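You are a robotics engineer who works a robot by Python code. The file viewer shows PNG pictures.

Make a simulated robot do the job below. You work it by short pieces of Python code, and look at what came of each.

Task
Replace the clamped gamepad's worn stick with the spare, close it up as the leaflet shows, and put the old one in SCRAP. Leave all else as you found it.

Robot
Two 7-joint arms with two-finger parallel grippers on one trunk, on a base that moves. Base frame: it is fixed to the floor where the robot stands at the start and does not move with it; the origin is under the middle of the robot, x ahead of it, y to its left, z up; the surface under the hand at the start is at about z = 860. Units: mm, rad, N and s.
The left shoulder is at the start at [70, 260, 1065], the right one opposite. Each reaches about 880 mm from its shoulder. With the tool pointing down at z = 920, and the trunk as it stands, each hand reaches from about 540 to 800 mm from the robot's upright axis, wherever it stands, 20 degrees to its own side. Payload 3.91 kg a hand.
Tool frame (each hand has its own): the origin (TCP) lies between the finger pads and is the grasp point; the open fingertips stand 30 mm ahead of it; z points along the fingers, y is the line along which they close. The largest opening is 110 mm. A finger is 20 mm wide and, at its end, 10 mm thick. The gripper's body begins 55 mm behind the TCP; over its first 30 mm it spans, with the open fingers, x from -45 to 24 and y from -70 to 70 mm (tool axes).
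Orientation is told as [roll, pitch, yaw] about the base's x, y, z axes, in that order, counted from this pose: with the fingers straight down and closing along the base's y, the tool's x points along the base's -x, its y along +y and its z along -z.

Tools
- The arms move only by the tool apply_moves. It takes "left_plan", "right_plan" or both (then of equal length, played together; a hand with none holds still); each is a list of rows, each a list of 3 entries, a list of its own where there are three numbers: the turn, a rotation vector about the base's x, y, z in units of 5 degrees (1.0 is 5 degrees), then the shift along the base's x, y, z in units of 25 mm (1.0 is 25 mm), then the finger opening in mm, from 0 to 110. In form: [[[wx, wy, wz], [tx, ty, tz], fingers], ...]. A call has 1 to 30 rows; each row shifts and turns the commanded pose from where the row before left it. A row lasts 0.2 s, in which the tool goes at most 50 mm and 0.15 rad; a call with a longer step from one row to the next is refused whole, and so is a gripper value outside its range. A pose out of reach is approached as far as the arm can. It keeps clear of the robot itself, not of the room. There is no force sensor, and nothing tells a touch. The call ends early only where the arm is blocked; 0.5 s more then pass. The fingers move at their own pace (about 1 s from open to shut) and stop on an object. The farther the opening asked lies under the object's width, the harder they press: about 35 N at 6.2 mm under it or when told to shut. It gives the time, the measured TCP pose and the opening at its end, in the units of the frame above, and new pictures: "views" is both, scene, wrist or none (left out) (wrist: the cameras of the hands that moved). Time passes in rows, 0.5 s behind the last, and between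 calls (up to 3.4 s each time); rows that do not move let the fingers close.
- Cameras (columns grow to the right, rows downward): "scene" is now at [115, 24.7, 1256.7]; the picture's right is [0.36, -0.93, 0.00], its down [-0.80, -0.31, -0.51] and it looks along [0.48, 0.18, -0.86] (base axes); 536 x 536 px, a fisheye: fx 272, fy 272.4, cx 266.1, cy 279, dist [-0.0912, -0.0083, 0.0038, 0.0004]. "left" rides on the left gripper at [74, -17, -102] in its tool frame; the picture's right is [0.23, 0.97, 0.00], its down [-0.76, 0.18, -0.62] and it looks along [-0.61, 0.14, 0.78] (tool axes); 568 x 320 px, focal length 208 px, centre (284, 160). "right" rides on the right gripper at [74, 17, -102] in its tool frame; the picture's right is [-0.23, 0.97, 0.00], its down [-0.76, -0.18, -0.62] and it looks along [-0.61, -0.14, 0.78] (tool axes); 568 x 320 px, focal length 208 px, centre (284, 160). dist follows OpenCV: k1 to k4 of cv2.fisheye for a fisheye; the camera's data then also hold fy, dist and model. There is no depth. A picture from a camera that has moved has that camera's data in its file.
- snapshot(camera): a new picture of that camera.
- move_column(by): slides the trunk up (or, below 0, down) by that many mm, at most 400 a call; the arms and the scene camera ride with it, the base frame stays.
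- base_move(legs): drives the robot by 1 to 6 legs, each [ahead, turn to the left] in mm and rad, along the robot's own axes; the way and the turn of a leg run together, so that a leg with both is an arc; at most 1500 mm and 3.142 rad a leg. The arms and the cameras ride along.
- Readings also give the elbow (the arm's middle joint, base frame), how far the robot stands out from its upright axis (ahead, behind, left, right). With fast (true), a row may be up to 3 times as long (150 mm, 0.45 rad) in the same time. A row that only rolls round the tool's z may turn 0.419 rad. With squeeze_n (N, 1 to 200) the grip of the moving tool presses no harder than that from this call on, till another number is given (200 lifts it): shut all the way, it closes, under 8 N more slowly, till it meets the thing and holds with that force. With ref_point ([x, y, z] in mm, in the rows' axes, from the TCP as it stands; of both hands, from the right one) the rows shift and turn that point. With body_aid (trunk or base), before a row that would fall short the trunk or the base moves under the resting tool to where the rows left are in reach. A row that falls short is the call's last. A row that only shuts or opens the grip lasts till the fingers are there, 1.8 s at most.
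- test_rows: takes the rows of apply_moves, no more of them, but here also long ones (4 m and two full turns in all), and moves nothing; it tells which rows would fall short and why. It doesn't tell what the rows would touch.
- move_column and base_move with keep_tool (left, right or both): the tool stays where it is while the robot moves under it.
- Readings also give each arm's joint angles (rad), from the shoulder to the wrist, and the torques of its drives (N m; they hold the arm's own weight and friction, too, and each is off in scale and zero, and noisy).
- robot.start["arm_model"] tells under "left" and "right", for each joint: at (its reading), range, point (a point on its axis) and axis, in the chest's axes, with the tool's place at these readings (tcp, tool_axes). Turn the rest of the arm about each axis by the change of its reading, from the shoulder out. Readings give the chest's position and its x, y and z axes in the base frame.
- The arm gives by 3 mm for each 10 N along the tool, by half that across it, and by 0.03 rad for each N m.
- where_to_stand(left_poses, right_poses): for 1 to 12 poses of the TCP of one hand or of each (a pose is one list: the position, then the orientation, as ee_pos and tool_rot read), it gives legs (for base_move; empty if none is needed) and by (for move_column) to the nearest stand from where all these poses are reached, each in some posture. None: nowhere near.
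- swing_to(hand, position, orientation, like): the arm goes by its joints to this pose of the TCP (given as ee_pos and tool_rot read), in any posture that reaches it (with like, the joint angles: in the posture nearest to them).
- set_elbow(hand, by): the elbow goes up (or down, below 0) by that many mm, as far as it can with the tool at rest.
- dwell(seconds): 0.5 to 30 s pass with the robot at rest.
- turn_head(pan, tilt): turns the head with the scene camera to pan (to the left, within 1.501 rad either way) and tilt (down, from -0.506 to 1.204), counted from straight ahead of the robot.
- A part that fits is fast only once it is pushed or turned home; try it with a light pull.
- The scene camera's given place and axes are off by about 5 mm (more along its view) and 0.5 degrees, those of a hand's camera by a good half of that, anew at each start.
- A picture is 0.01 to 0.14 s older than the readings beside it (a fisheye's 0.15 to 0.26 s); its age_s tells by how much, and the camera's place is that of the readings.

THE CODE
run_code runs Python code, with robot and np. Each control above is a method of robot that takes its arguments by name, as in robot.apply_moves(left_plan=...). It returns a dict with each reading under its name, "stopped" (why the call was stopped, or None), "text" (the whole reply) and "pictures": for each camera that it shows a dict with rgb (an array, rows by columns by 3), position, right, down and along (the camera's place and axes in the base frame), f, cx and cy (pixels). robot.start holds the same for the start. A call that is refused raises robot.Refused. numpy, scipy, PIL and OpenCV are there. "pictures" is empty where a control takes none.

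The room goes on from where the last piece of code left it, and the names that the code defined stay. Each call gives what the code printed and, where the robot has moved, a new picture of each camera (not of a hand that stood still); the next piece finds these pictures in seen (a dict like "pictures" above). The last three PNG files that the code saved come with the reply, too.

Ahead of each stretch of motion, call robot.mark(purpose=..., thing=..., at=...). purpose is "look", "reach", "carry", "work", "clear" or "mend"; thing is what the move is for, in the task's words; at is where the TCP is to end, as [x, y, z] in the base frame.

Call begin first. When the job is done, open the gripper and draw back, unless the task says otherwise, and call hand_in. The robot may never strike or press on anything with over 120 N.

Request:
begin()

```text
The code runs in /workdir/runs/start0.
time: 0.0
left_ee_pos: [529.8, 345.6, 1108.6]
left_tool_rot: [0.0, 0.001, 0.001]
left_finger_gap: 110.1
left_joint angles: [2.543, 0.447, -2.414, 1.422, -1.459, 0.869, 2.215]
left_joint torques: [17.43, -4.9, 6.22, -5.31, -0.18, 0.06, 0.01]
left_elbow: [286.1, 404.0, 1338.4]
right_ee_pos: [371.3, -103.6, 1092.7]
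right_tool_rot: [0.0, 0.001, 0.0]
right_finger_gap: 109.8
right_joint angles: [2.374, 0.321, -1.529, 2.033, -1.459, 0.81, -2.934]
right_joint torques: [15.07, 1.55, 4.85, -4.81, -0.08, 0.15, 0.11]
right_elbow: [325.5, -350.7, 1330.2]
trunk travel left (down, up): [-575.0, 365.0]
robot x, y, heading: [-1.4, -0.7, 0.001]
stands out: [584.0, 284.0, 488.0, 408.0]
chest position: [0.2, 1.0, 1065.1]
chest axes: [[1.0, 0.0, -0.0002], [0.0, 1.0, -0.0001], [0.0002, 0.0001, 1.0]]
head pan, tilt: [0.363, 1.035]
at 0 s; pictures: scene, right, left
```

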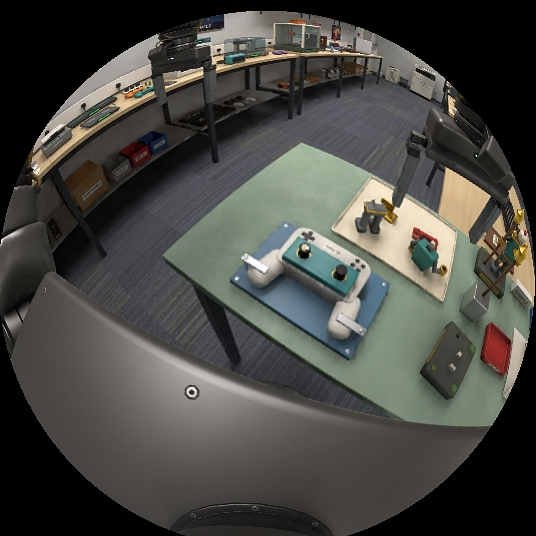

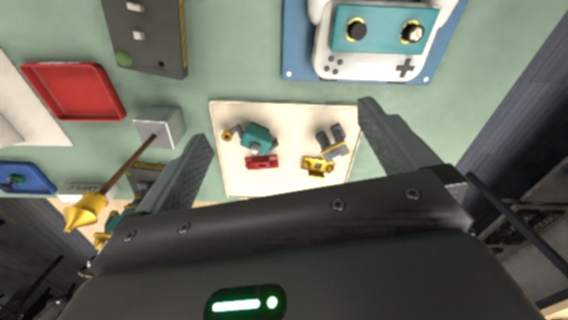

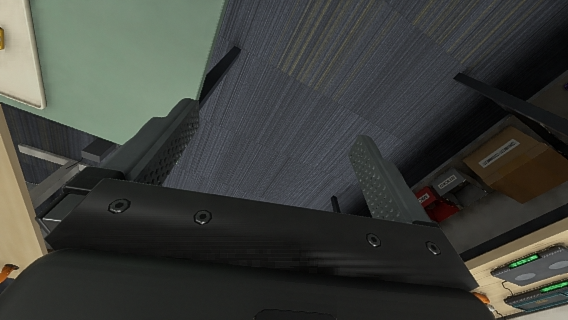

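```python
import cv2, numpy as np
from PIL import Image
S=robot.start
print(S.keys())
for k,v in S['pictures'].items():
    print(k,{a:(b if a!='rgb' else b.shape) for a,b in v.items()})
print(S['arm_model'])
def save(rgb,name,box=None,sc=3):
    if box is not None:
        x0,y0,x1,y1=box
        rgb=rgb[y0:y1,x0:x1]
    im=cv2.resize(rgb,None,fx=sc,fy=sc,interpolation=cv2.INTER_CUBIC)
    Image.fromarray(im).save(name)
save(S['pictures']['scene']['rgb'],'a.png',(200,140,536,440),4)
save(S['pictures']['right']['rgb'],'b.png',None,2.5)
```

```text
dict_keys(['stopped', 'text', 'time', 'left_ee_pos', 'left_tool_rot', 'left_finger_gap', 'left_joint angles', 'left_joint torques', 'left_elbow', 'right_ee_pos', 'right_tool_rot', 'right_finger_gap', 'right_joint angles', 'right_joint torques', 'right_elbow', 'trunk travel left (down, up)', 'robot x, y, heading', 'stands out', 'chest position', 'chest axes', 'head pan, tilt', 'pictures', 'arm_model'])
scene {'position': array([ 115. ,   24.7, 1256.7]), 'right': array([ 0.3555, -0.9347,  0.    ]), 'down': array([-0.8034, -0.3056, -0.511 ]), 'along': array([ 0.4776,  0.1816, -0.8596]), 'f': 272.0, 'cx': 266.1, 'cy': 279.0, 'fy': 272.4, 'dist': array([-0.0912, -0.0083,  0.0038,  0.0004]), 'model': 'fisheye', 'age_s': 0.216, 'rgb': (536, 536, 3)}
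right {'position': array([ 297.5,  -87.8, 1194.1]), 'right': array([ 0.2269,  0.9739, -0.0016]), 'down': array([ 0.7625, -0.1766,  0.6223]), 'along': array([ 0.6058, -0.1424, -0.7827]), 'f': 207.9, 'cx': 284.0, 'cy': 160.0, 'age_s': 0.038, 'rgb': (320, 568, 3)}
left {'position': array([ 456.5,  329. , 1210.1]), 'right': array([-0.2283,  0.9737, -0.0016]), 'down': array([0.7612, 0.1795, 0.6232]), 'along': array([ 0.607 ,  0.1409, -0.7821]), 'f': 207.9, 'cx': 284.0, 'cy': 160.0, 'age_s': 0.027, 'rgb': (320, 568, 3)}
{'left': {'at': [2.5426, 0.4468, -2.41344, 1.42244, -1.45997, 0.86917, 2.21535], 'range': [[-1.15192, 2.96706], [-0.40143, 2.56563], [-2.56563, 2.56563], [0.03491, 2.51327], [-1.46608, 1.46608], [-2.00713, 2.00713], [-3.00197, 3.00197]], 'point': [[69.8, 187.7, 0.1], [69.8, 260.1, 0.1], [127.5, 309.1, 84.7], [286.3, 404.9, 276.3], [494.5, 298.0, 283.5], [530.1, 345.3, 233.4], [530.1, 345.3, 178.4]], 'axis': [[0.0, -1.0, -0.0001], [-0.826, 0.0, 0.5637], [-0.5084, -0.432, -0.7449], [0.3678, 0.6732, -0.6414], [-0.3877, -0.5159, -0.7638], [-0.7993, 0.6009, -0.0002], [-0.0002, 0.0, 1.0]], 'slides': [False, False, False, False, False, False, False], 'tcp': [530.1, 345.3, 43.4], 'tool_axes': [[-1.0, 0.0, -0.0002], [0.0, 1.0, 0.0], [0.0002, 0.0, -1.0]]}, 'right': {'at': [2.37295, 0.32097, -1.52838, 2.03418, -1.45997, 0.81053, -2.9346], 'range': [[-1.15192, 2.96706], [-0.40143, 2.56563], [-2.56563, 2.56563], [0.03491, 2.51327], [-1.46608, 1.46608], [-2.00713, 2.00713], [-3.00197, 3.00197]], 'point': [[69.8, -187.9, 0.1], [69.8, -260.2, 0.1], [144.7, -296.0, 77.5], [325.2, -350.2, 266.2], [316.9, -116.3, 271.1], [371.9, -104.7, 217.7], [371.9, -104.7, 162.7]], 'axis': [[0.0, -1.0, -0.0001], [0.719, 0.0001, -0.695], [0.6595, -0.3155, 0.6822], [-0.7276, -0.0404, 0.6848], [0.6743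, 0.1415, 0.7248], [-0.2059, 0.9786, 0.0005], [0.0, 0.0005, -1.0]], 'slides': [False, False, False, False, False, False, False], 'tcp': [371.9, -104.6, 27.7], 'tool_axes': [[-1.0, -0.0004, 0.0], [-0.0004, 1.0, 0.0005], [0.0, 0.0005, -1.0]]}}
at 0 s; pictures: a.png, b.png
```

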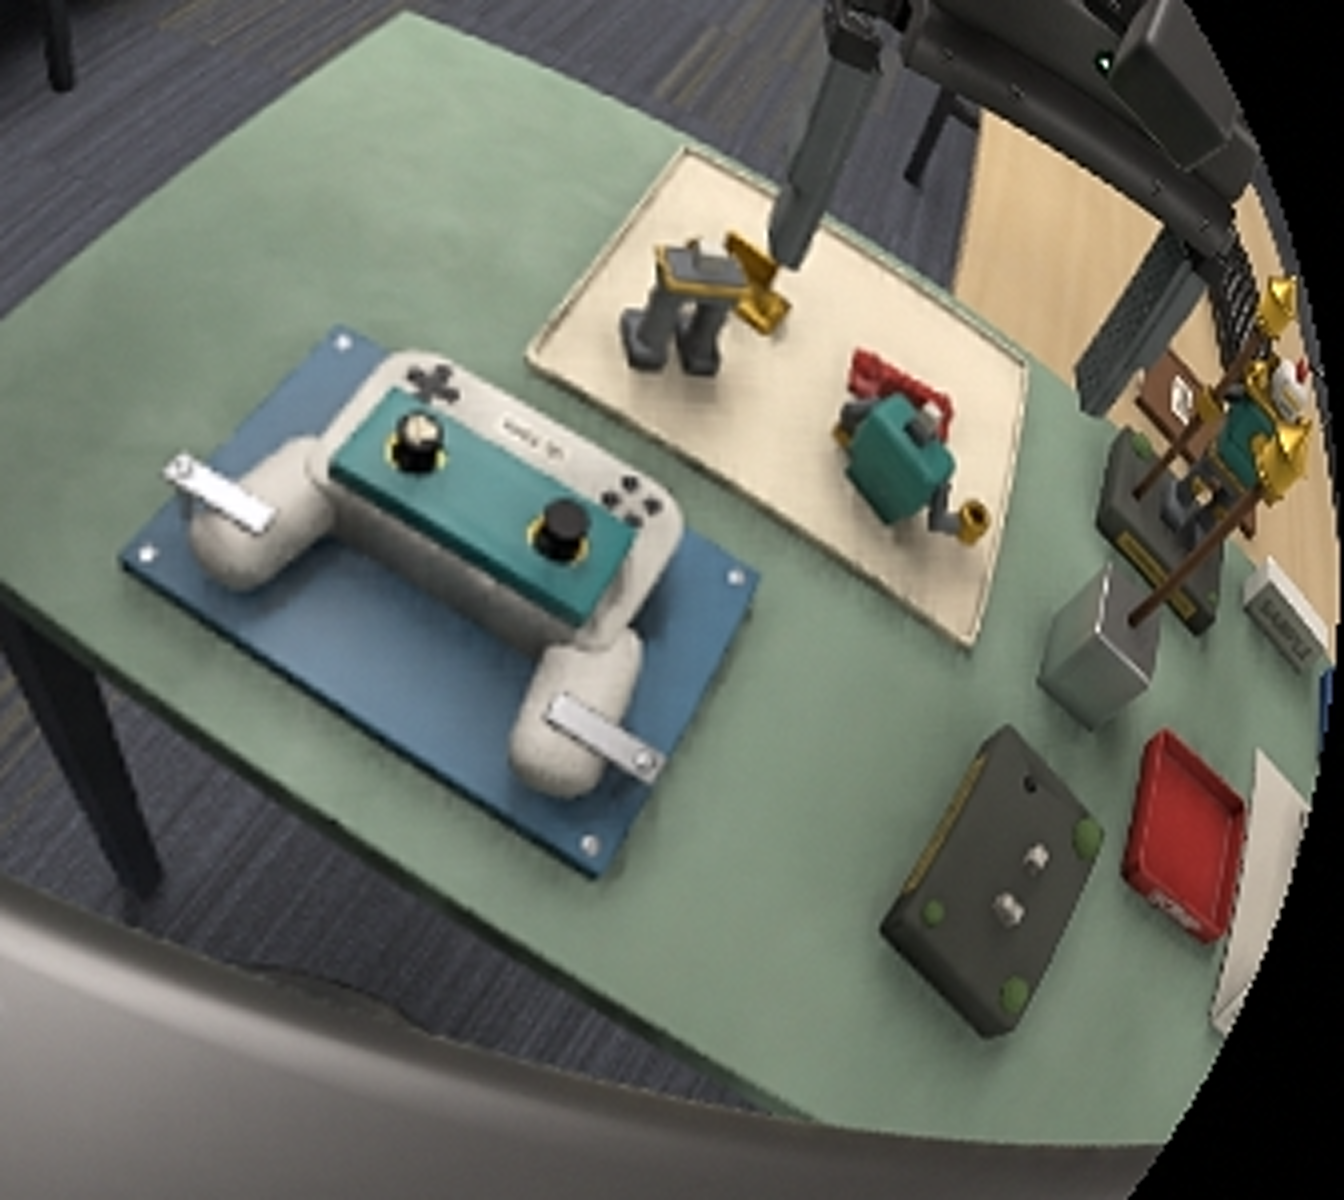

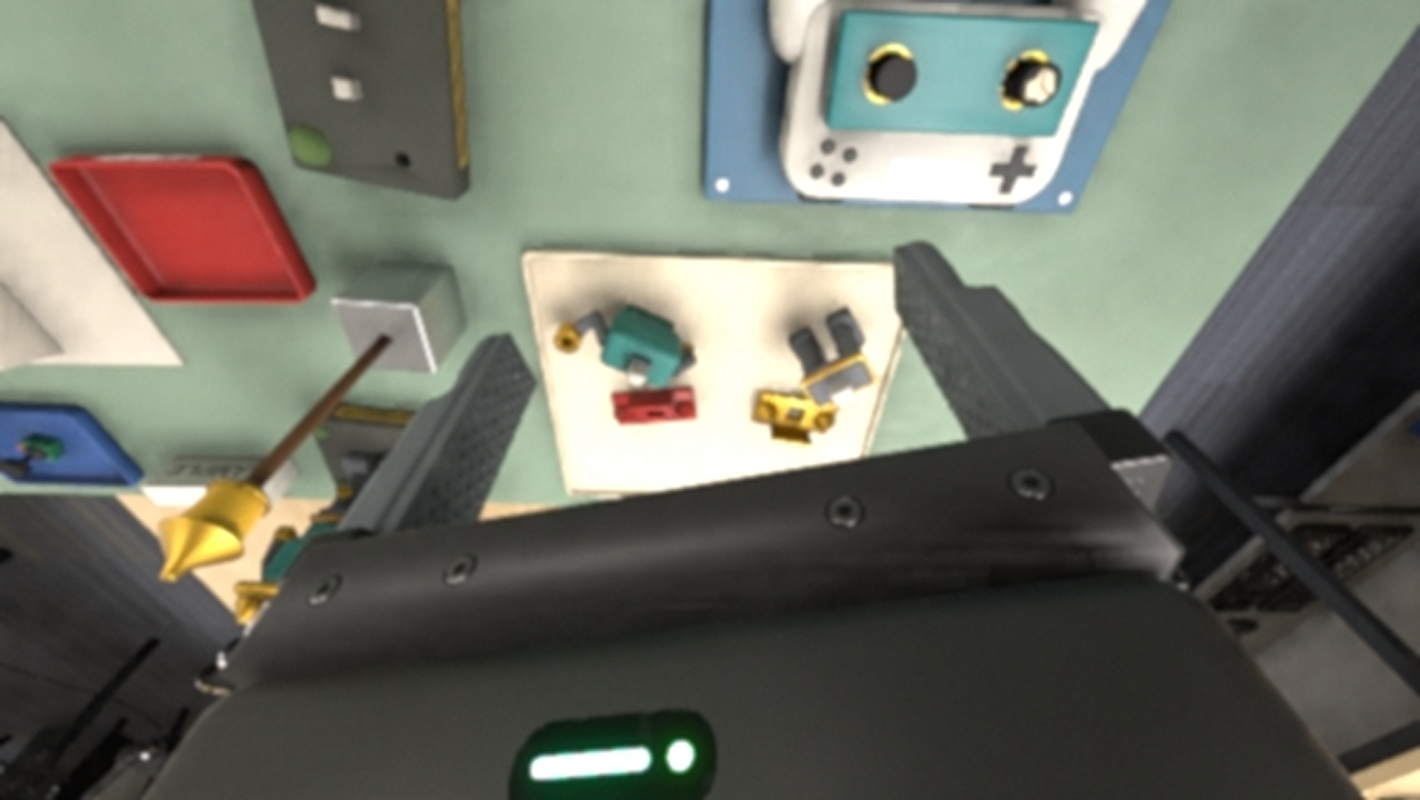

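```python
robot.mark(purpose="look",thing="leaflet, spare and SCRAP tray",at=[371,-104,1093])
r=robot.turn_head(pan=-0.75,tilt=0.85)
print(r['text'])
P1=r['pictures']['scene']
save(P1['rgb'],'a.png',None,2.5)
```

```text
time: 1.7
left_ee_pos: [529.8, 345.6, 1108.7]
left_tool_rot: [0.0, 0.001, 0.001]
left_finger_gap: 110.1
left_joint angles: [2.543, 0.447, -2.414, 1.422, -1.459, 0.869, 2.215]
left_joint torques: [17.2, -4.73, 6.09, -4.77, -0.21, 0.07, 0.04]
left_elbow: [286.1, 404.0, 1338.4]
right_ee_pos: [371.3, -103.6, 1092.7]
right_tool_rot: [0.0, 0.001, 0.0]
right_finger_gap: 109.8
right_joint angles: [2.374, 0.321, -1.529, 2.033, -1.459, 0.81, -2.934]
right_joint torques: [15.04, 1.38, 4.87, -4.63, -0.06, 0.16, 0.14]
right_elbow: [325.5, -350.7, 1330.2]
trunk travel left (down, up): [-575.0, 365.0]
robot x, y, heading: [-1.4, -0.7, 0.001]
stands out: [584.0, 284.0, 488.0, 408.0]
chest position: [0.2, 1.0, 1065.1]
chest axes: [[1.0, 0.0, -0.0002], [0.0, 1.0, -0.0001], [0.0002, 0.0001, 1.0]]
head pan, tilt: [-0.75, 0.85]
at 2 s; pictures: scene, a.png
```

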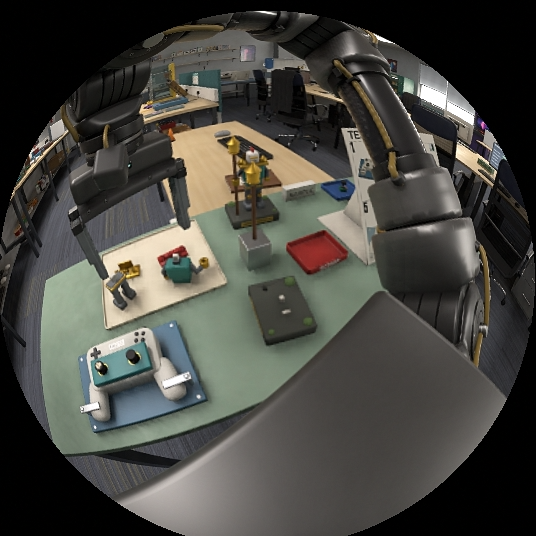

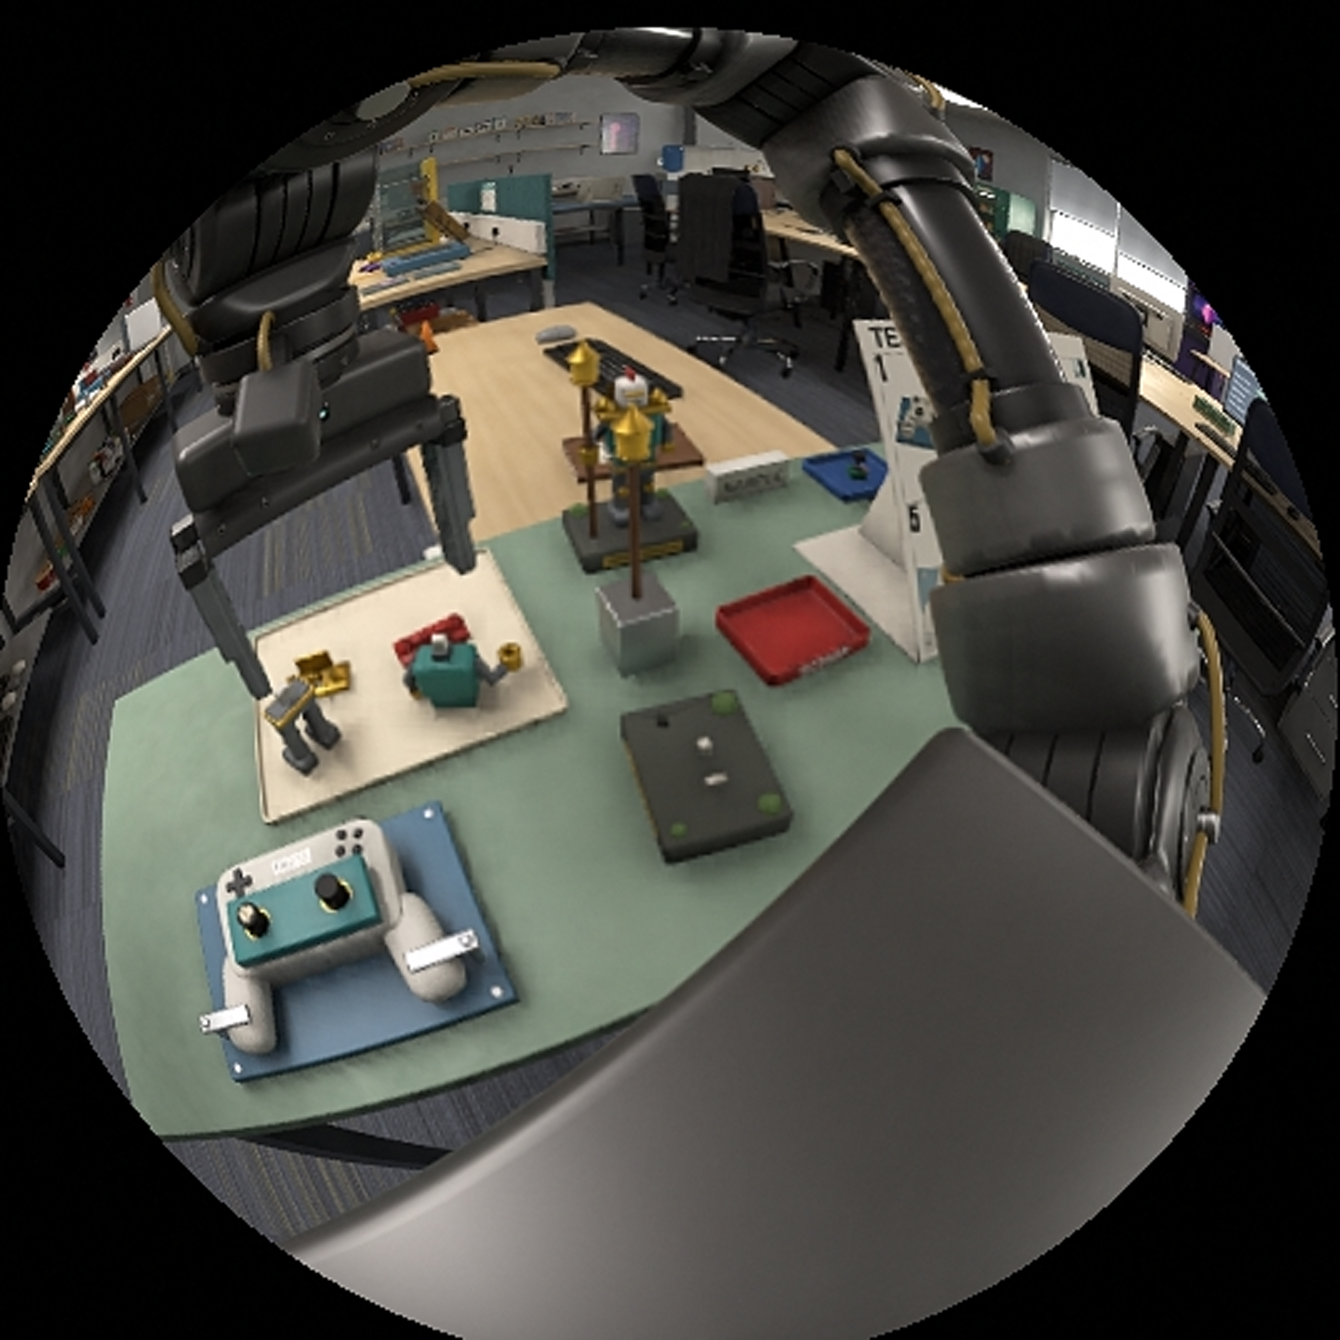

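```python
def proj(c,P):
    P=np.asarray(P,float); d=P-np.asarray(c['position'])
    x=d@c['right']; y=d@c['down']; z=d@c['along']
    if c.get('model')=='fisheye':
        r=np.hypot(x,y)+1e-9; th=np.arctan2(r,z); k=c['dist']
        td=th*(1+k[0]*th**2+k[1]*th**4+k[2]*th**6+k[3]*th**8)
        return np.stack([c['cx']+c['f']*td*x/r, c['cy']+c['fy']*td*y/r],-1)
    z=np.where(z>1e-3,z,1e-3)
    return np.stack([c['cx']+c['f']*x/z,c['cy']+c['f']*y/z],-1)
def ray(c,u,v):
    if c.get('model')=='fisheye':
        a=(u-c['cx'])/c['f']; b=(v-c['cy'])/c['fy']; td=np.hypot(a,b); k=c['dist']; th=td
        for i in range(30):
            f=th*(1+k[0]*th**2+k[1]*th**4+k[2]*th**6+k[3]*th**8)-td
            df=1+3*k[0]*th**2+5*k[1]*th**4+7*k[2]*th**6+9*k[3]*th**8
            th-=f/df
        s=np.sin(th)/max(td,1e-9); d=a*s*c['right']+b*s*c['down']+np.cos(th)*c['along']
    else:
        d=(u-c['cx'])/c['f']*c['right']+(v-c['cy'])/c['f']*c['down']+c['along']
    return d/np.linalg.norm(d)
def onz(c,u,v,z):
    d=ray(c,u,v); p=np.asarray(c['position']); return p+d*(z-p[2])/d[2]
def tri(obs):
    A=np.zeros((3,3));b=np.zeros(3)
    for c,u,v in obs:
        d=ray(c,u,v);M=np.eye(3)-np.outer(d,d);A+=M;b+=M@np.asarray(c['position'])
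    p=np.linalg.solve(A,b)
    return p,[np.round(proj(c,p)-[u,v],2) for c,u,v in obs]
def topmap(c,z,x0,x1,y0,y1,sc=2,grid=50,name=None):
    xs=np.arange(x1,x0,-1/sc); ys=np.arange(y1,y0,-1/sc)
    X,Y=np.meshgrid(xs,ys,indexing='ij'); P=np.stack([X,Y,np.full_like(X,z)],-1)
    uv=proj(c,P).astype(np.float32)
    im=cv2.remap(c['rgb'],uv[...,0],uv[...,1],cv2.INTER_CUBIC)
    if grid:
        ov=im.copy()
        for x in np.arange(np.ceil(x0/grid)*grid,x1,grid):
            r_=int(round((x1-x)*sc)); cv2.line(ov,(0,r_),(im.shape[1],r_),(255,255,0),1); cv2.putText(im,str(int(x)),(2,r_-2),0,0.45,(255,0,0),1);cv2.putText(ov,str(int(x)),(2,r_-2),0,0.45,(255,0,0),1)
        for y in np.arange(np.ceil(y0/grid)*grid,y1,grid):
            c_=int(round((y1-y)*sc)); cv2.line(ov,(c_,0),(c_,im.shape[0]),(255,255,0),1); cv2.putText(im,str(int(y)),(c_+2,12),0,0.45,(255,0,0),1);cv2.putText(ov,str(int(y)),(c_+2,12),0,0.45,(255,0,0),1)
        im=cv2.addWeighted(im,0.65,ov,0.35,0)
    if name: Image.fromarray(im).save(name)
    return im
P0=S['pictures']['scene']; R0=S['pictures']['right']
topmap(P1,860,100,700,-750,250,1.4,50,'a.png')
topmap(P0,860,100,700,-750,250,1.4,50,'b.png')
topmap(R0,860,100,700,-750,250,1.4,50,'c.png')
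print({a:b for a,b in P1.items() if a!='rgb'})
```

```text
{'position': array([ 109.1,  -54.9, 1270.6]), 'right': array([-6.822e-01, -7.312e-01,  2.000e-04]), 'down': array([-0.5492,  0.5123, -0.6602]), 'along': array([ 0.4826, -0.4505, -0.7511]), 'f': 272.0, 'cx': 266.1, 'cy': 279.0, 'fy': 272.4, 'dist': array([-0.0912, -0.0083,  0.0038,  0.0004]), 'model': 'fisheye', 'age_s': 0.218}
at 2 s; pictures: a.png, b.png, c.png
```

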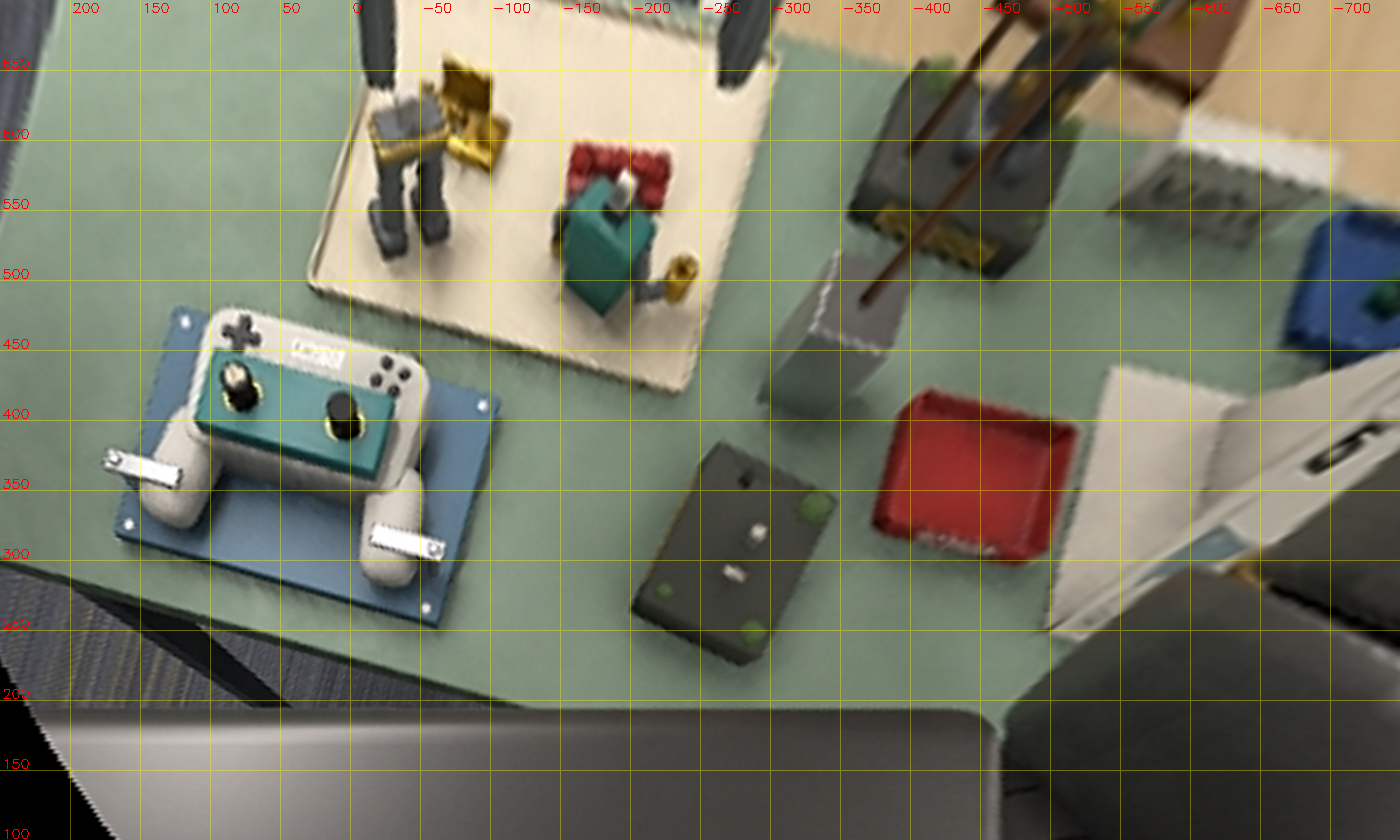

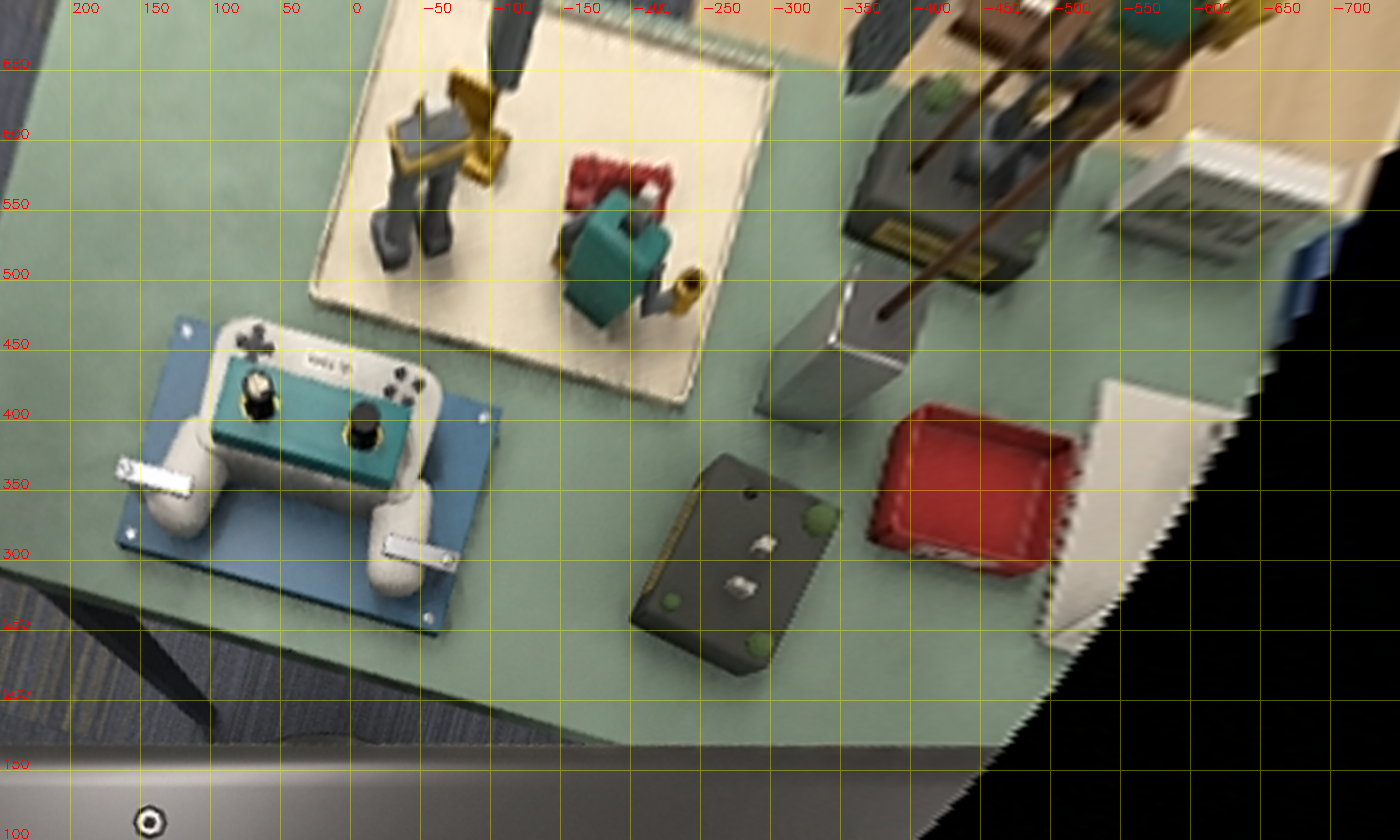

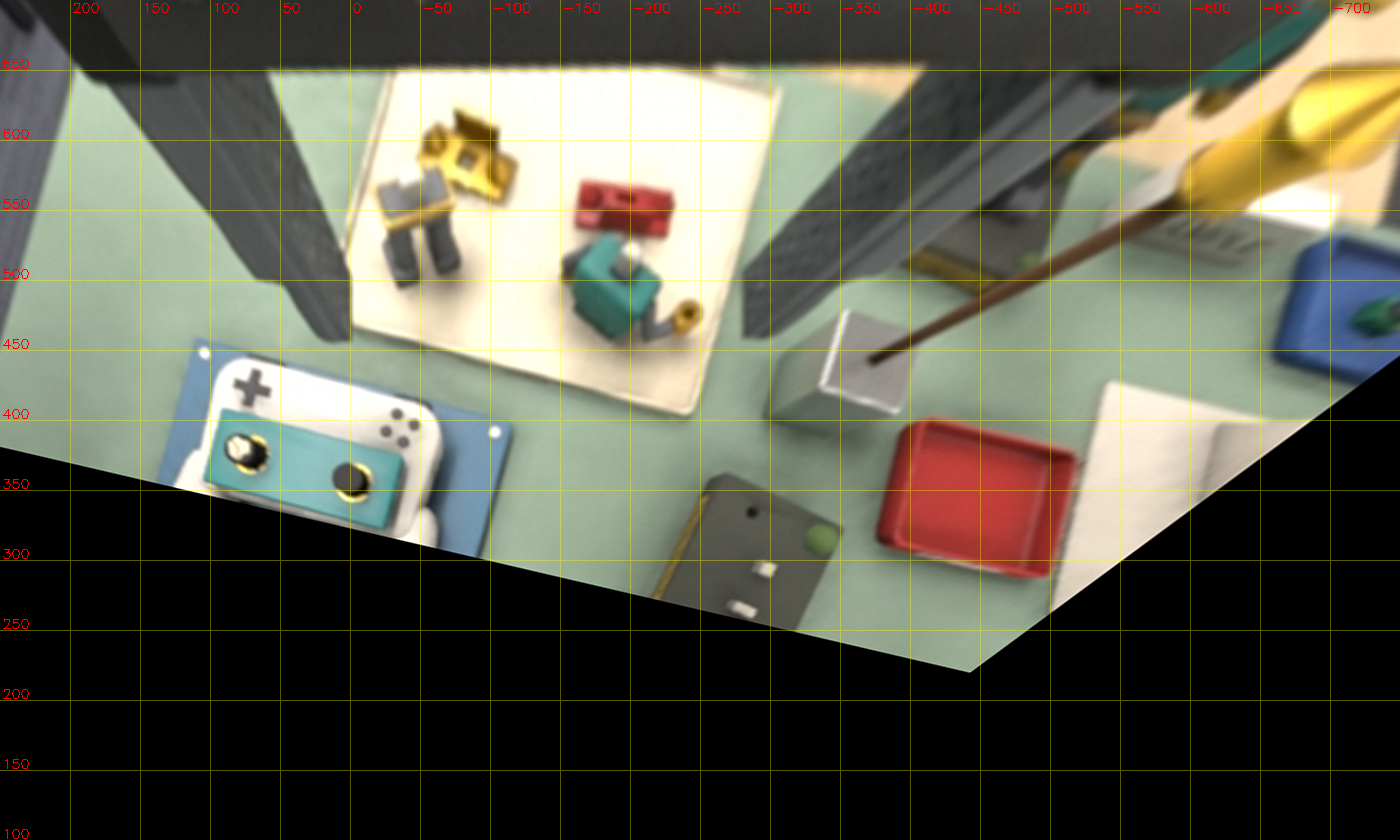

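```python
np.set_printoptions(precision=3,suppress=True,linewidth=160)
def crop(c,box,sc,name,step=10):
    x0,y0,x1,y1=box
    rgb=c['rgb'] if isinstance(c,dict) else c
    im=cv2.resize(rgb[y0:y1,x0:x1],None,fx=sc,fy=sc,interpolation=cv2.INTER_CUBIC)
    if step:
        for x in range(int(np.ceil(x0/step))*step,x1,step):
            X=int((x-x0+0.5)*sc); cv2.line(im,(X,0),(X,8),(255,0,0),1); cv2.putText(im,str(x),(X-12,20),0,0.4,(255,0,0),1)
        for y in range(int(np.ceil(y0/step))*step,y1,step):
            Y=int((y-y0+0.5)*sc); cv2.line(im,(0,Y),(8,Y),(255,0,0),1); cv2.putText(im,str(y),(10,Y+4),0,0.4,(255,0,0),1)
    if name: Image.fromarray(im).save(name)
    return im
crop(P1,(300,110,450,280),7,'a.png')
crop(P1,(70,310,220,440),8,'b.png')
crop(R0,(270,0,470,100),7,'c.png')
# plate screws seen in three pictures
print(tri([(P0,200+343/4-.5,140+343/4-.5),(P1,204/2.5-.5,898/2.5-.5),(R0,1065/2.5-.5,198/2.5-.5)]))
print(tri([(P0,200+736/4-.5,140+577/4-.5),(P1,429/2.5-.5,814/2.5-.5),(R0,722/2.5-.5,185/2.5-.5)]))
print('stickL',tri([(P0,200+421/4-.5,140+430/4-.5),(P1,247/2.5-.5,912/2.5-.5),(R0,1040/2.5-.5,84/2.5-.5)]))
print('stickR',tri([(P0,200+565/4-.5,140+518/4-.5),(P1,329/2.5-.5,885/2.5-.5),(R0,894/2.5-.5,76/2.5-.5)]))
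print('spear',tri([(P1,634/2.5-.5,408/2.5-.5),(R0,170/2.5-.5,578/2.5-.5)]))
print('tray corner',tri([(P0,200+975/4-.5,140+645/4-.5),(P1,567/2.5-.5,708/2.5-.5),(R0,524/2.5-.5,253/2.5-.5)]))
print('leaflet foot',tri([(P0,200+1260/4-.5,140+750/4-.5),(P1,795/2.5-.5,546/2.5-.5),(R0,183/2.5-.5,366/2.5-.5)]))
print('spare',tri([(P1,858/2.5-.5,472/2.5-.5),(R0,42/2.5-.5,447/2.5-.5)]))
```

```text
(array([450.007, 107.84 , 873.336]), [array([2.74, 1.48]), array([2.64, 2.57]), array([7.15, 3.65])])
(array([388.88 , -94.878, 881.247]), [array([2.94, 0.07]), array([2.55, 1.37]), array([5.6 , 1.09])])
stickL (array([367.021,  52.907, 933.611]), [array([3.34, 1.41]), array([3.38, 2.61]), array([9.48, 3.67])])
stickR (array([348.876,  -9.352, 933.543]), [array([3.96, 1.54]), array([3.06, 2.1 ]), array([9.06, 3.05])])
spear (array([ 413.02 , -310.483, 1092.865]), [array([0.01, 1.71]), array([-2.4 ,  3.31])])
tray corner (array([ 395.229, -224.507,  889.172]), [array([ 1.23, -0.89]), array([1.44, 0.5 ]), array([ 2.52, -0.38])])
leaflet foot (array([ 425.482, -531.945,  868.984]), [array([ 0.15, -1.11]), array([0.63, 1.11]), array([-0.68,  0.27])])
spare (array([ 463.473, -701.219,  882.868]), [array([-0.14,  1.19]), array([-1.75,  1.55])])
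at 2 s; pictures: a.png, b.png, c.png
```

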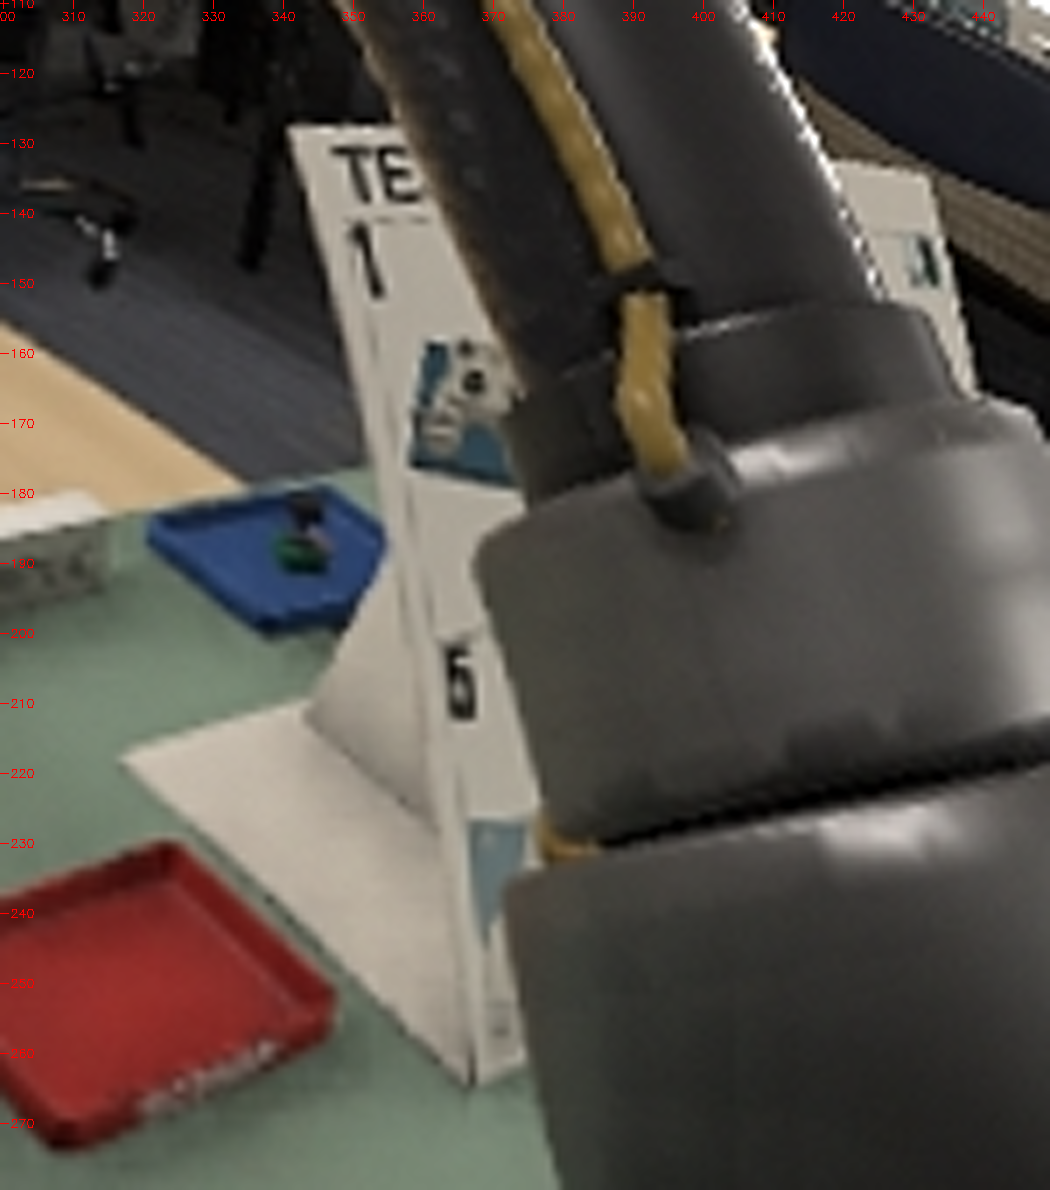

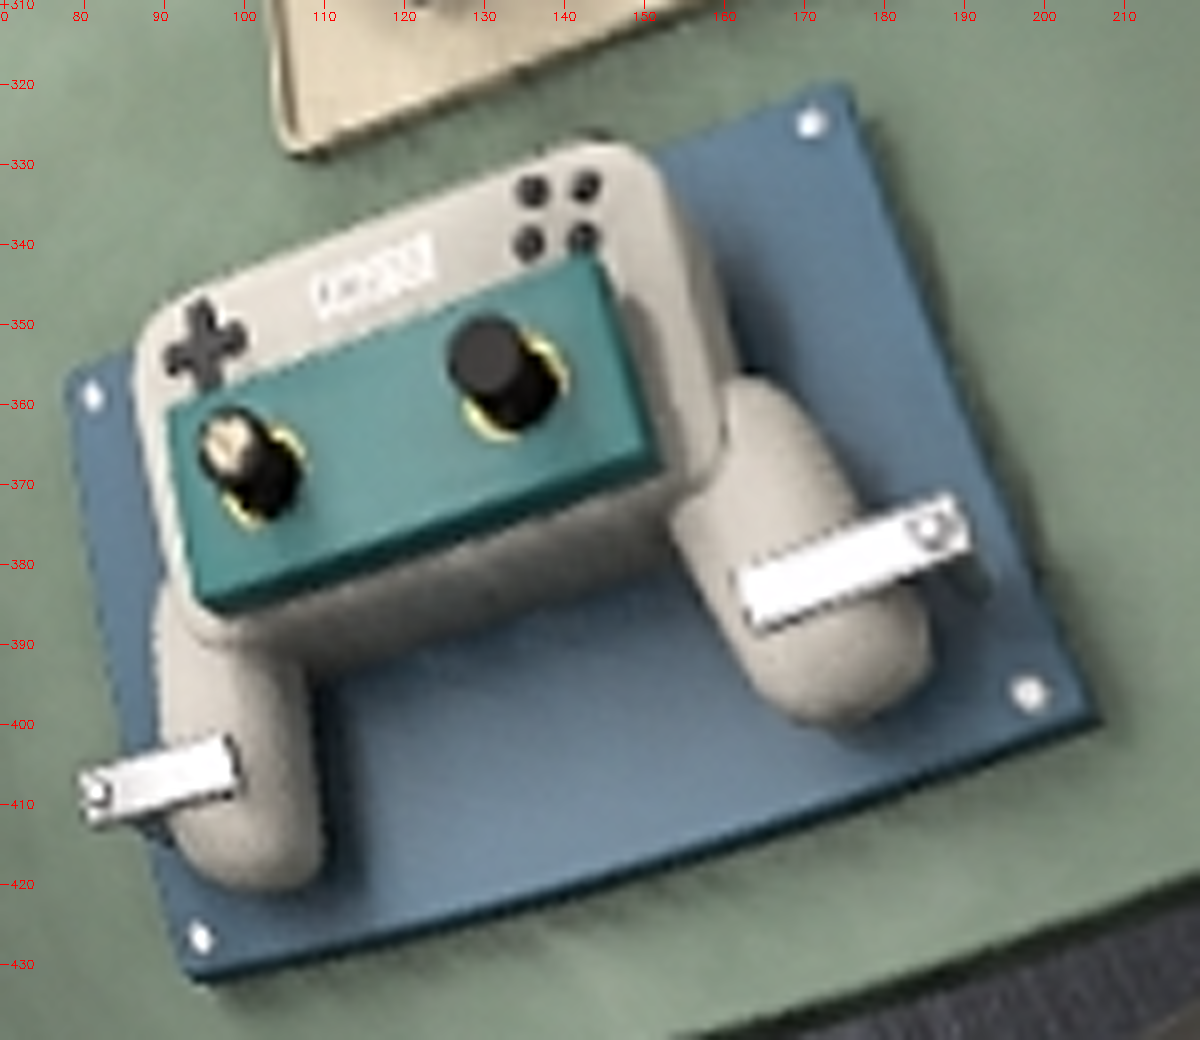

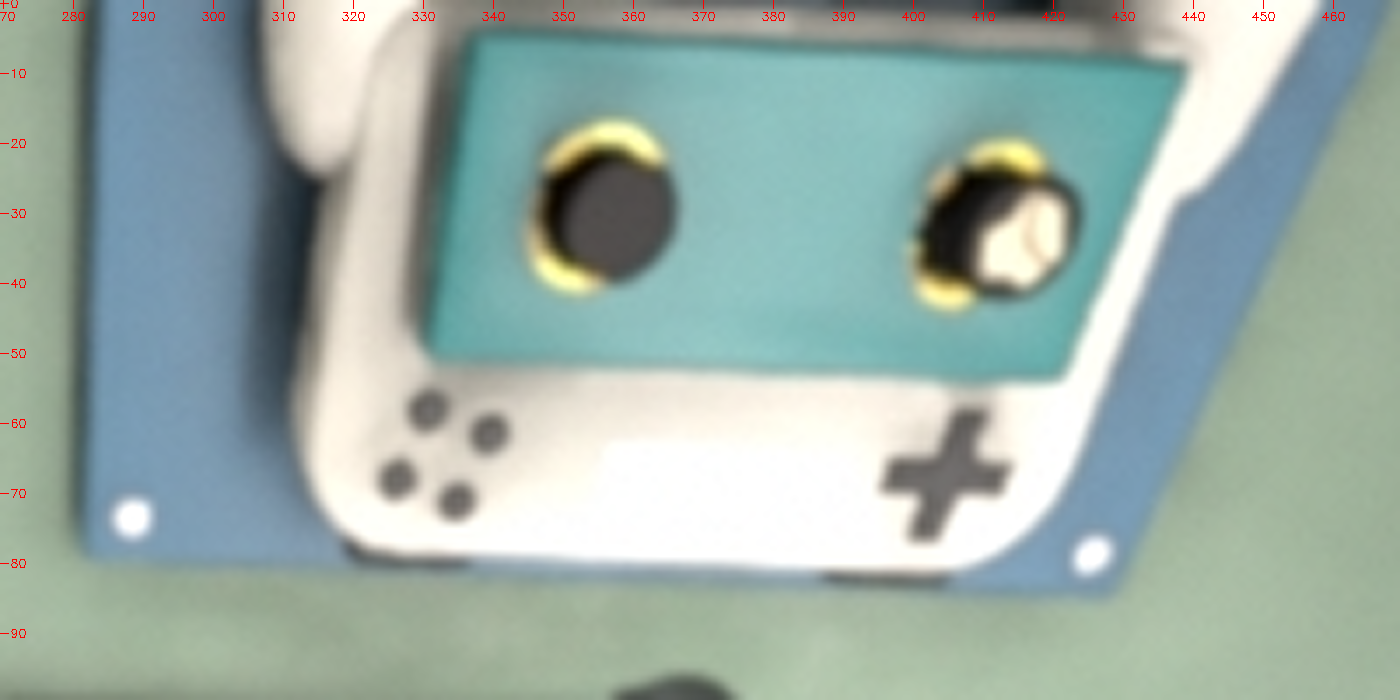

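```python
from scipy.spatial.transform import Rotation as Rot
from scipy.optimize import least_squares
bl=onz(P1,367,265,862); print(bl)
a=-0.26; n=np.array([np.cos(a),np.sin(a),0]); l=np.array([-np.sin(a),np.cos(a),0])
d=ray(P1,341,127.5); t=((bl-P1['position'])@l)/(d@l); tl=P1['position']+t*d; print('tl',tl)
d=ray(P1,432,134.5); t=(tl[2]-P1['position'][2])/d[2]; print('tr',P1['position']+t*d)
AM=S['arm_model']
def fk(hand,q,full=False):
    m=AM[hand]; pts=np.array(m['point'],float); ax=np.array(m['axis'],float)
    R=np.eye(3); p=np.zeros(3); J=[]
    for i in range(7):
        Ri=Rot.from_rotvec(ax[i]/np.linalg.norm(ax[i])*(q[i]-m['at'][i])).as_matrix()
        J.append(R@pts[i]+p)
        p=R@(pts[i]-Ri@pts[i])+p; R=R@Ri
    tcp=R@np.array(m['tcp'])+p; T=R@np.array(m['tool_axes']).T
    return (tcp,T,np.array(J)) if full else (tcp,T)
print(fk('right',S['right_joint angles'],True))
print(robot.where_to_stand(right_poses=[[367,53,940,0,0,-0.26],[330,-430,920,0,0,-0.26],[465,-705,910,0,0,-0.26]])['text'])
print(robot.where_to_stand(left_poses=[[367,53,940,0,0,-0.26],[360,20,940,0,0,1.3],[330,-430,920,0,0,-0.26]],right_poses=[[465,-705,910,0,0,-0.26]])['text'])
print(robot.where_to_stand(left_poses=[[367,53,940,0,0,-0.26],[360,20,940,0,0,1.3]])['text'])
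```

```text
[ 248.058 -493.547  862.   ]
tl [ 396.291 -532.981 1130.526]
tr [ 286.633 -948.322 1130.526]
(array([ 372.19 , -104.338,   28.107]), array([[-1.   ,  0.001,  0.001],
       [ 0.001,  1.   ,  0.002],
       [-0.001,  0.002, -1.   ]]), array([[  69.8  , -187.9  ,    0.1  ],
       [  69.8  , -260.2  ,    0.1  ],
       [ 144.618, -296.003,   77.578],
       [ 324.933, -350.21 ,  266.453],
       [ 316.921, -116.302,  271.457],
       [ 371.964, -104.673,  218.107],
       [ 372.029, -104.605,  163.107]]))
legs: [[0.0, -1.571], [75.0, 0.0], [0.0, 1.571]]
by: 0.0
legs: [[0.0, 1.326], [-309.2, 0.0], [0.0, -1.326]]
by: 200.0
legs: []
by: 0.0
at 2 s; pictures: scene
```

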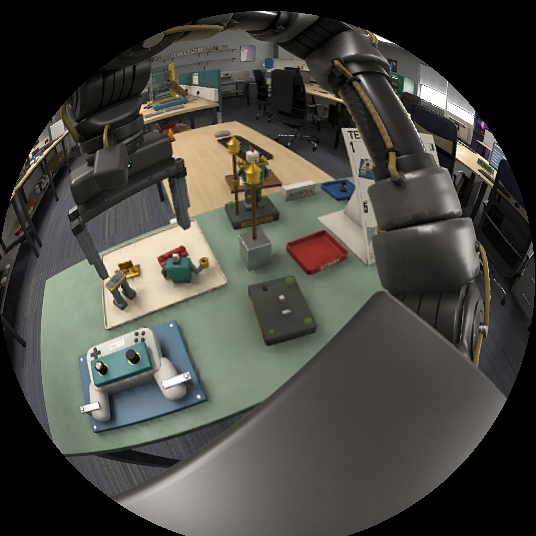

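```python
R_DOWN=np.diag([-1.,1.,-1.])
def Rz(a): return Rot.from_rotvec([0,0,a]).as_matrix()
def rpy2R(rpy): return Rot.from_euler('xyz',rpy).as_matrix()@R_DOWN
def R2rpy(R): return Rot.from_matrix(R@R_DOWN.T).as_euler('xyz')
_ax={h:np.array(AM[h]['axis'],float)/np.linalg.norm(AM[h]['axis'],axis=1)[:,None] for h in AM}
_pt={h:np.array(AM[h]['point'],float) for h in AM}
def rodr(k,t):
    K=np.array([[0,-k[2],k[1]],[k[2],0,-k[0]],[-k[1],k[0],0]]); return np.eye(3)+np.sin(t)*K+(1-np.cos(t))*K@K
def fkj(h,q):
    m=AM[h];R=np.eye(3);p=np.zeros(3);J=np.zeros((7,3));A=np.zeros((7,3))
    for i in range(7):
        Ri=rodr(_ax[h][i],q[i]-m['at'][i]);J[i]=R@_pt[h][i]+p;A[i]=R@_ax[h][i]
        p=R@(_pt[h][i]-Ri@_pt[h][i])+p;R=R@Ri
    return R@np.array(m['tcp'])+p,R@np.array(m['tool_axes']).T,J,A
def ik(h,p,T,q0,it=60):
    q=np.array(q0,float);rg=np.array(AM[h]['range'])
    for k in range(it):
        t,R,J,A=fkj(h,q);e=np.r_[p-t,200*Rot.from_matrix(T@R.T).as_rotvec()]
        if np.linalg.norm(e)<0.3: return q,J
        Jm=np.vstack([np.cross(A,t-J).T,200*A.T])
        act=np.ones(7,bool)
        for _ in range(3):
            Ja=Jm*act; dq=Ja.T@np.linalg.solve(Ja@Ja.T+100*np.eye(6),e)
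            bad=((q<=rg[:,0]+0.0101)&(dq<0))|((q>=rg[:,1]-0.0101)&(dq>0))
            if not bad.any():break
            act&=~bad
        dq*=min(1,0.4/max(abs(dq).max(),1e-9));q=np.clip(q+dq,rg[:,0]+0.01,rg[:,1]-0.01)
    return None,None
def w2c(b,p,T): # b=(x,y,heading,chest z)
    R=Rz(b[2]);return R.T@(np.array(p,float)-[b[0],b[1],b[3]]),R.T@T
def c2w(b,P): return P@Rz(b[2]).T+[b[0],b[1],b[3]]
LF=np.array([bl+(tl-bl)*s-l*w for s in np.linspace(0,1,12) for w in np.linspace(0,430,20)])
def segd(Pts,a,b):
    t=np.clip((Pts-a)@(b-a)/((b-a)@(b-a)),0,1);return np.linalg.norm(Pts-a-t[:,None]*(b-a),axis=1).min()
rng=np.random.default_rng(0)
def sols(h,b,p,T,N=14):
    out=[];pc,Tc=w2c(b,p,T);rg=np.array(AM[h]['range'])
    for i in range(N):
        q0=np.clip(np.array(AM[h]['at'])+rng.normal(0,0.7,7)*(i>0),rg[:,0],rg[:,1]); 
        if i>0:q0[6]=rng.uniform(-3,3)
        q,J=ik(h,pc,Tc,q0)
        if q is not None:
            W=c2w(b,J);cl=min(segd(LF,W[1],W[3]),segd(LF,W[3],W[4]),segd(LF,W[4],W[5]))
            out.append((cl,q,W))
    return sorted(out,key=lambda x:-x[0])
for b in [(0,-75,0,1365),(-50,-250,-0.26,1265),(-50,-250,-0.26,1400),(-100,-300,-0.1,1365),(-100,-250,0,1365),(-30,-250,0,1365),(-30,-250,0,1265),(-150,-300,0,1265)]:
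    print(b)
    for nm,h,p,yaw in [('spare','right',[465,-705,905],-0.26),('stick','right',[367,53,940],-0.26),('cover','left',[360,20,935],-1.83),('stickL','left',[367,53,940],-0.26)]:
        s=sols(h,b,p,rpy2R([0,0,yaw]))
        print('  ',nm,len(s),(round(s[0][0]),s[0][1].round(2),s[0][2][3].round()) if s else None)
```

```text
(0, -75, 0, 1365)
   spare 5 (95, array([ 1.52,  0.99, -2.46,  1.12, -0.68,  0.33,  2.13]), array([ 292., -641., 1329.]))
   stick 7 (376, array([ 1.37, -0.39, -1.95,  1.37, -1.24, -0.12, -2.68]), array([ 400., -164., 1287.]))
   cover 14 (546, array([ 1.46,  0.14, -2.12,  2.03, -1.1 , -0.34,  1.58]), array([ 444.,  211., 1309.]))
   stickL 0 None
(-50, -250, -0.26, 1265)
   spare 2 (84, array([ 1.67,  0.44, -2.22,  1.24, -1.01,  0.27,  2.42]), array([ 255., -746., 1280.]))
   stick 0 None
   cover 12 (546, array([ 1.42,  1.12, -1.69,  2.43, -1.46, -0.23,  1.31]), array([ 352.,  251., 1234.]))
   stickL 8 (580, array([ 2.04,  1.08, -2.54,  2.38, -1.03, -0.23,  2.7 ]), array([ 346.,  251., 1330.]))
(-50, -250, -0.26, 1400)
   spare 5 (91, array([ 1.38,  0.32, -2.28,  0.91, -0.83,  0.28,  2.34]), array([ 270., -705., 1312.]))
   stick 0 None
   cover 13 (546, array([ 1.53,  0.88, -2.49,  2.12, -0.71, -0.46,  1.04]), array([ 402.,  189., 1366.]))
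   stickL 5 (580, array([ 0.77,  1.14, -1.32,  2.08, -1.27, -0.51,  2.39]), array([ 300.,  269., 1273.]))
(-100, -300, -0.1, 1365)
   spare 6 (93, array([ 1.46,  0.46, -2.23,  1.07, -0.88,  0.22,  2.46]), array([ 273., -746., 1307.]))
   stick 0 None
   cover 11 (546, array([ 1.45,  0.9 , -2.04,  1.9 , -1.05, -0.25,  0.8 ]), array([ 276.,  204., 1320.]))
   stickL 9 (580, array([ 1.68,  0.86, -2.43,  1.88, -0.8 , -0.15,  2.34]), array([ 284.,  198., 1371.]))
(-100, -250, 0, 1365)
   spare 5 (95, array([ 1.51,  0.66, -2.37,  1.15, -0.77,  0.26,  2.46]), array([ 280., -725., 1324.]))
   stick 0 None
   cover 13 (547, array([ 1.54,  0.59, -2.18,  1.84, -0.97, -0.18,  0.94]), array([ 297.,  201., 1336.]))
   stickL 5 (580, array([ 1.51,  0.69, -2.1 ,  1.81, -1.02, -0.17,  2.39]), array([ 278.,  230., 1331.]))
(-30, -250, 0, 1365)
   spare 6 (110, array([ 1.47,  0.87, -2.19,  1.46, -0.88,  0.  ,  2.45]), array([ 301., -782., 1321.]))
   stick 0 None
   cover 12 (547, array([ 1.43,  0.69, -2.07,  2.07, -1.09, -0.36,  1.06]), array([ 345.,  229., 1308.]))
   stickL 7 (580, array([ 1.56,  0.72, -2.25,  2.06, -0.95, -0.31,  2.55]), array([ 339.,  243., 1343.]))
(-30, -250, 0, 1265)
   spare 6 (104, array([ 1.86,  0.87, -2.47,  1.67, -0.88,  0.12,  2.59]), array([ 295., -786., 1315.]))
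   stick 0 None
   cover 12 (546, array([ 1.95,  0.54, -2.5 ,  2.28, -0.8 , -0.17,  1.26]), array([ 360.,  187., 1366.]))
   stickL 8 (580, array([-1.13,  2.55,  0.54,  2.25, -0.74, -0.13,  2.71]), array([ 342.,  208., 1380.]))
(-150, -300, 0, 1265)
   spare 1 (79, array([ 1.76,  0.51, -2.53,  1.2 , -0.78,  0.44,  2.63]), array([ 258., -729., 1302.]))
   stick 0 None
   cover 11 (546, array([ 1.81,  0.67, -2.24,  1.8 , -1.02,  0.07,  0.83]), array([ 228.,  175., 1320.]))
   stickL 12 (580, array([ 1.94,  0.63, -2.51,  1.77, -0.82,  0.16,  2.37]), array([ 224.,  168., 1357.]))
at 2 s; pictures: none, as the robot has not moved
```

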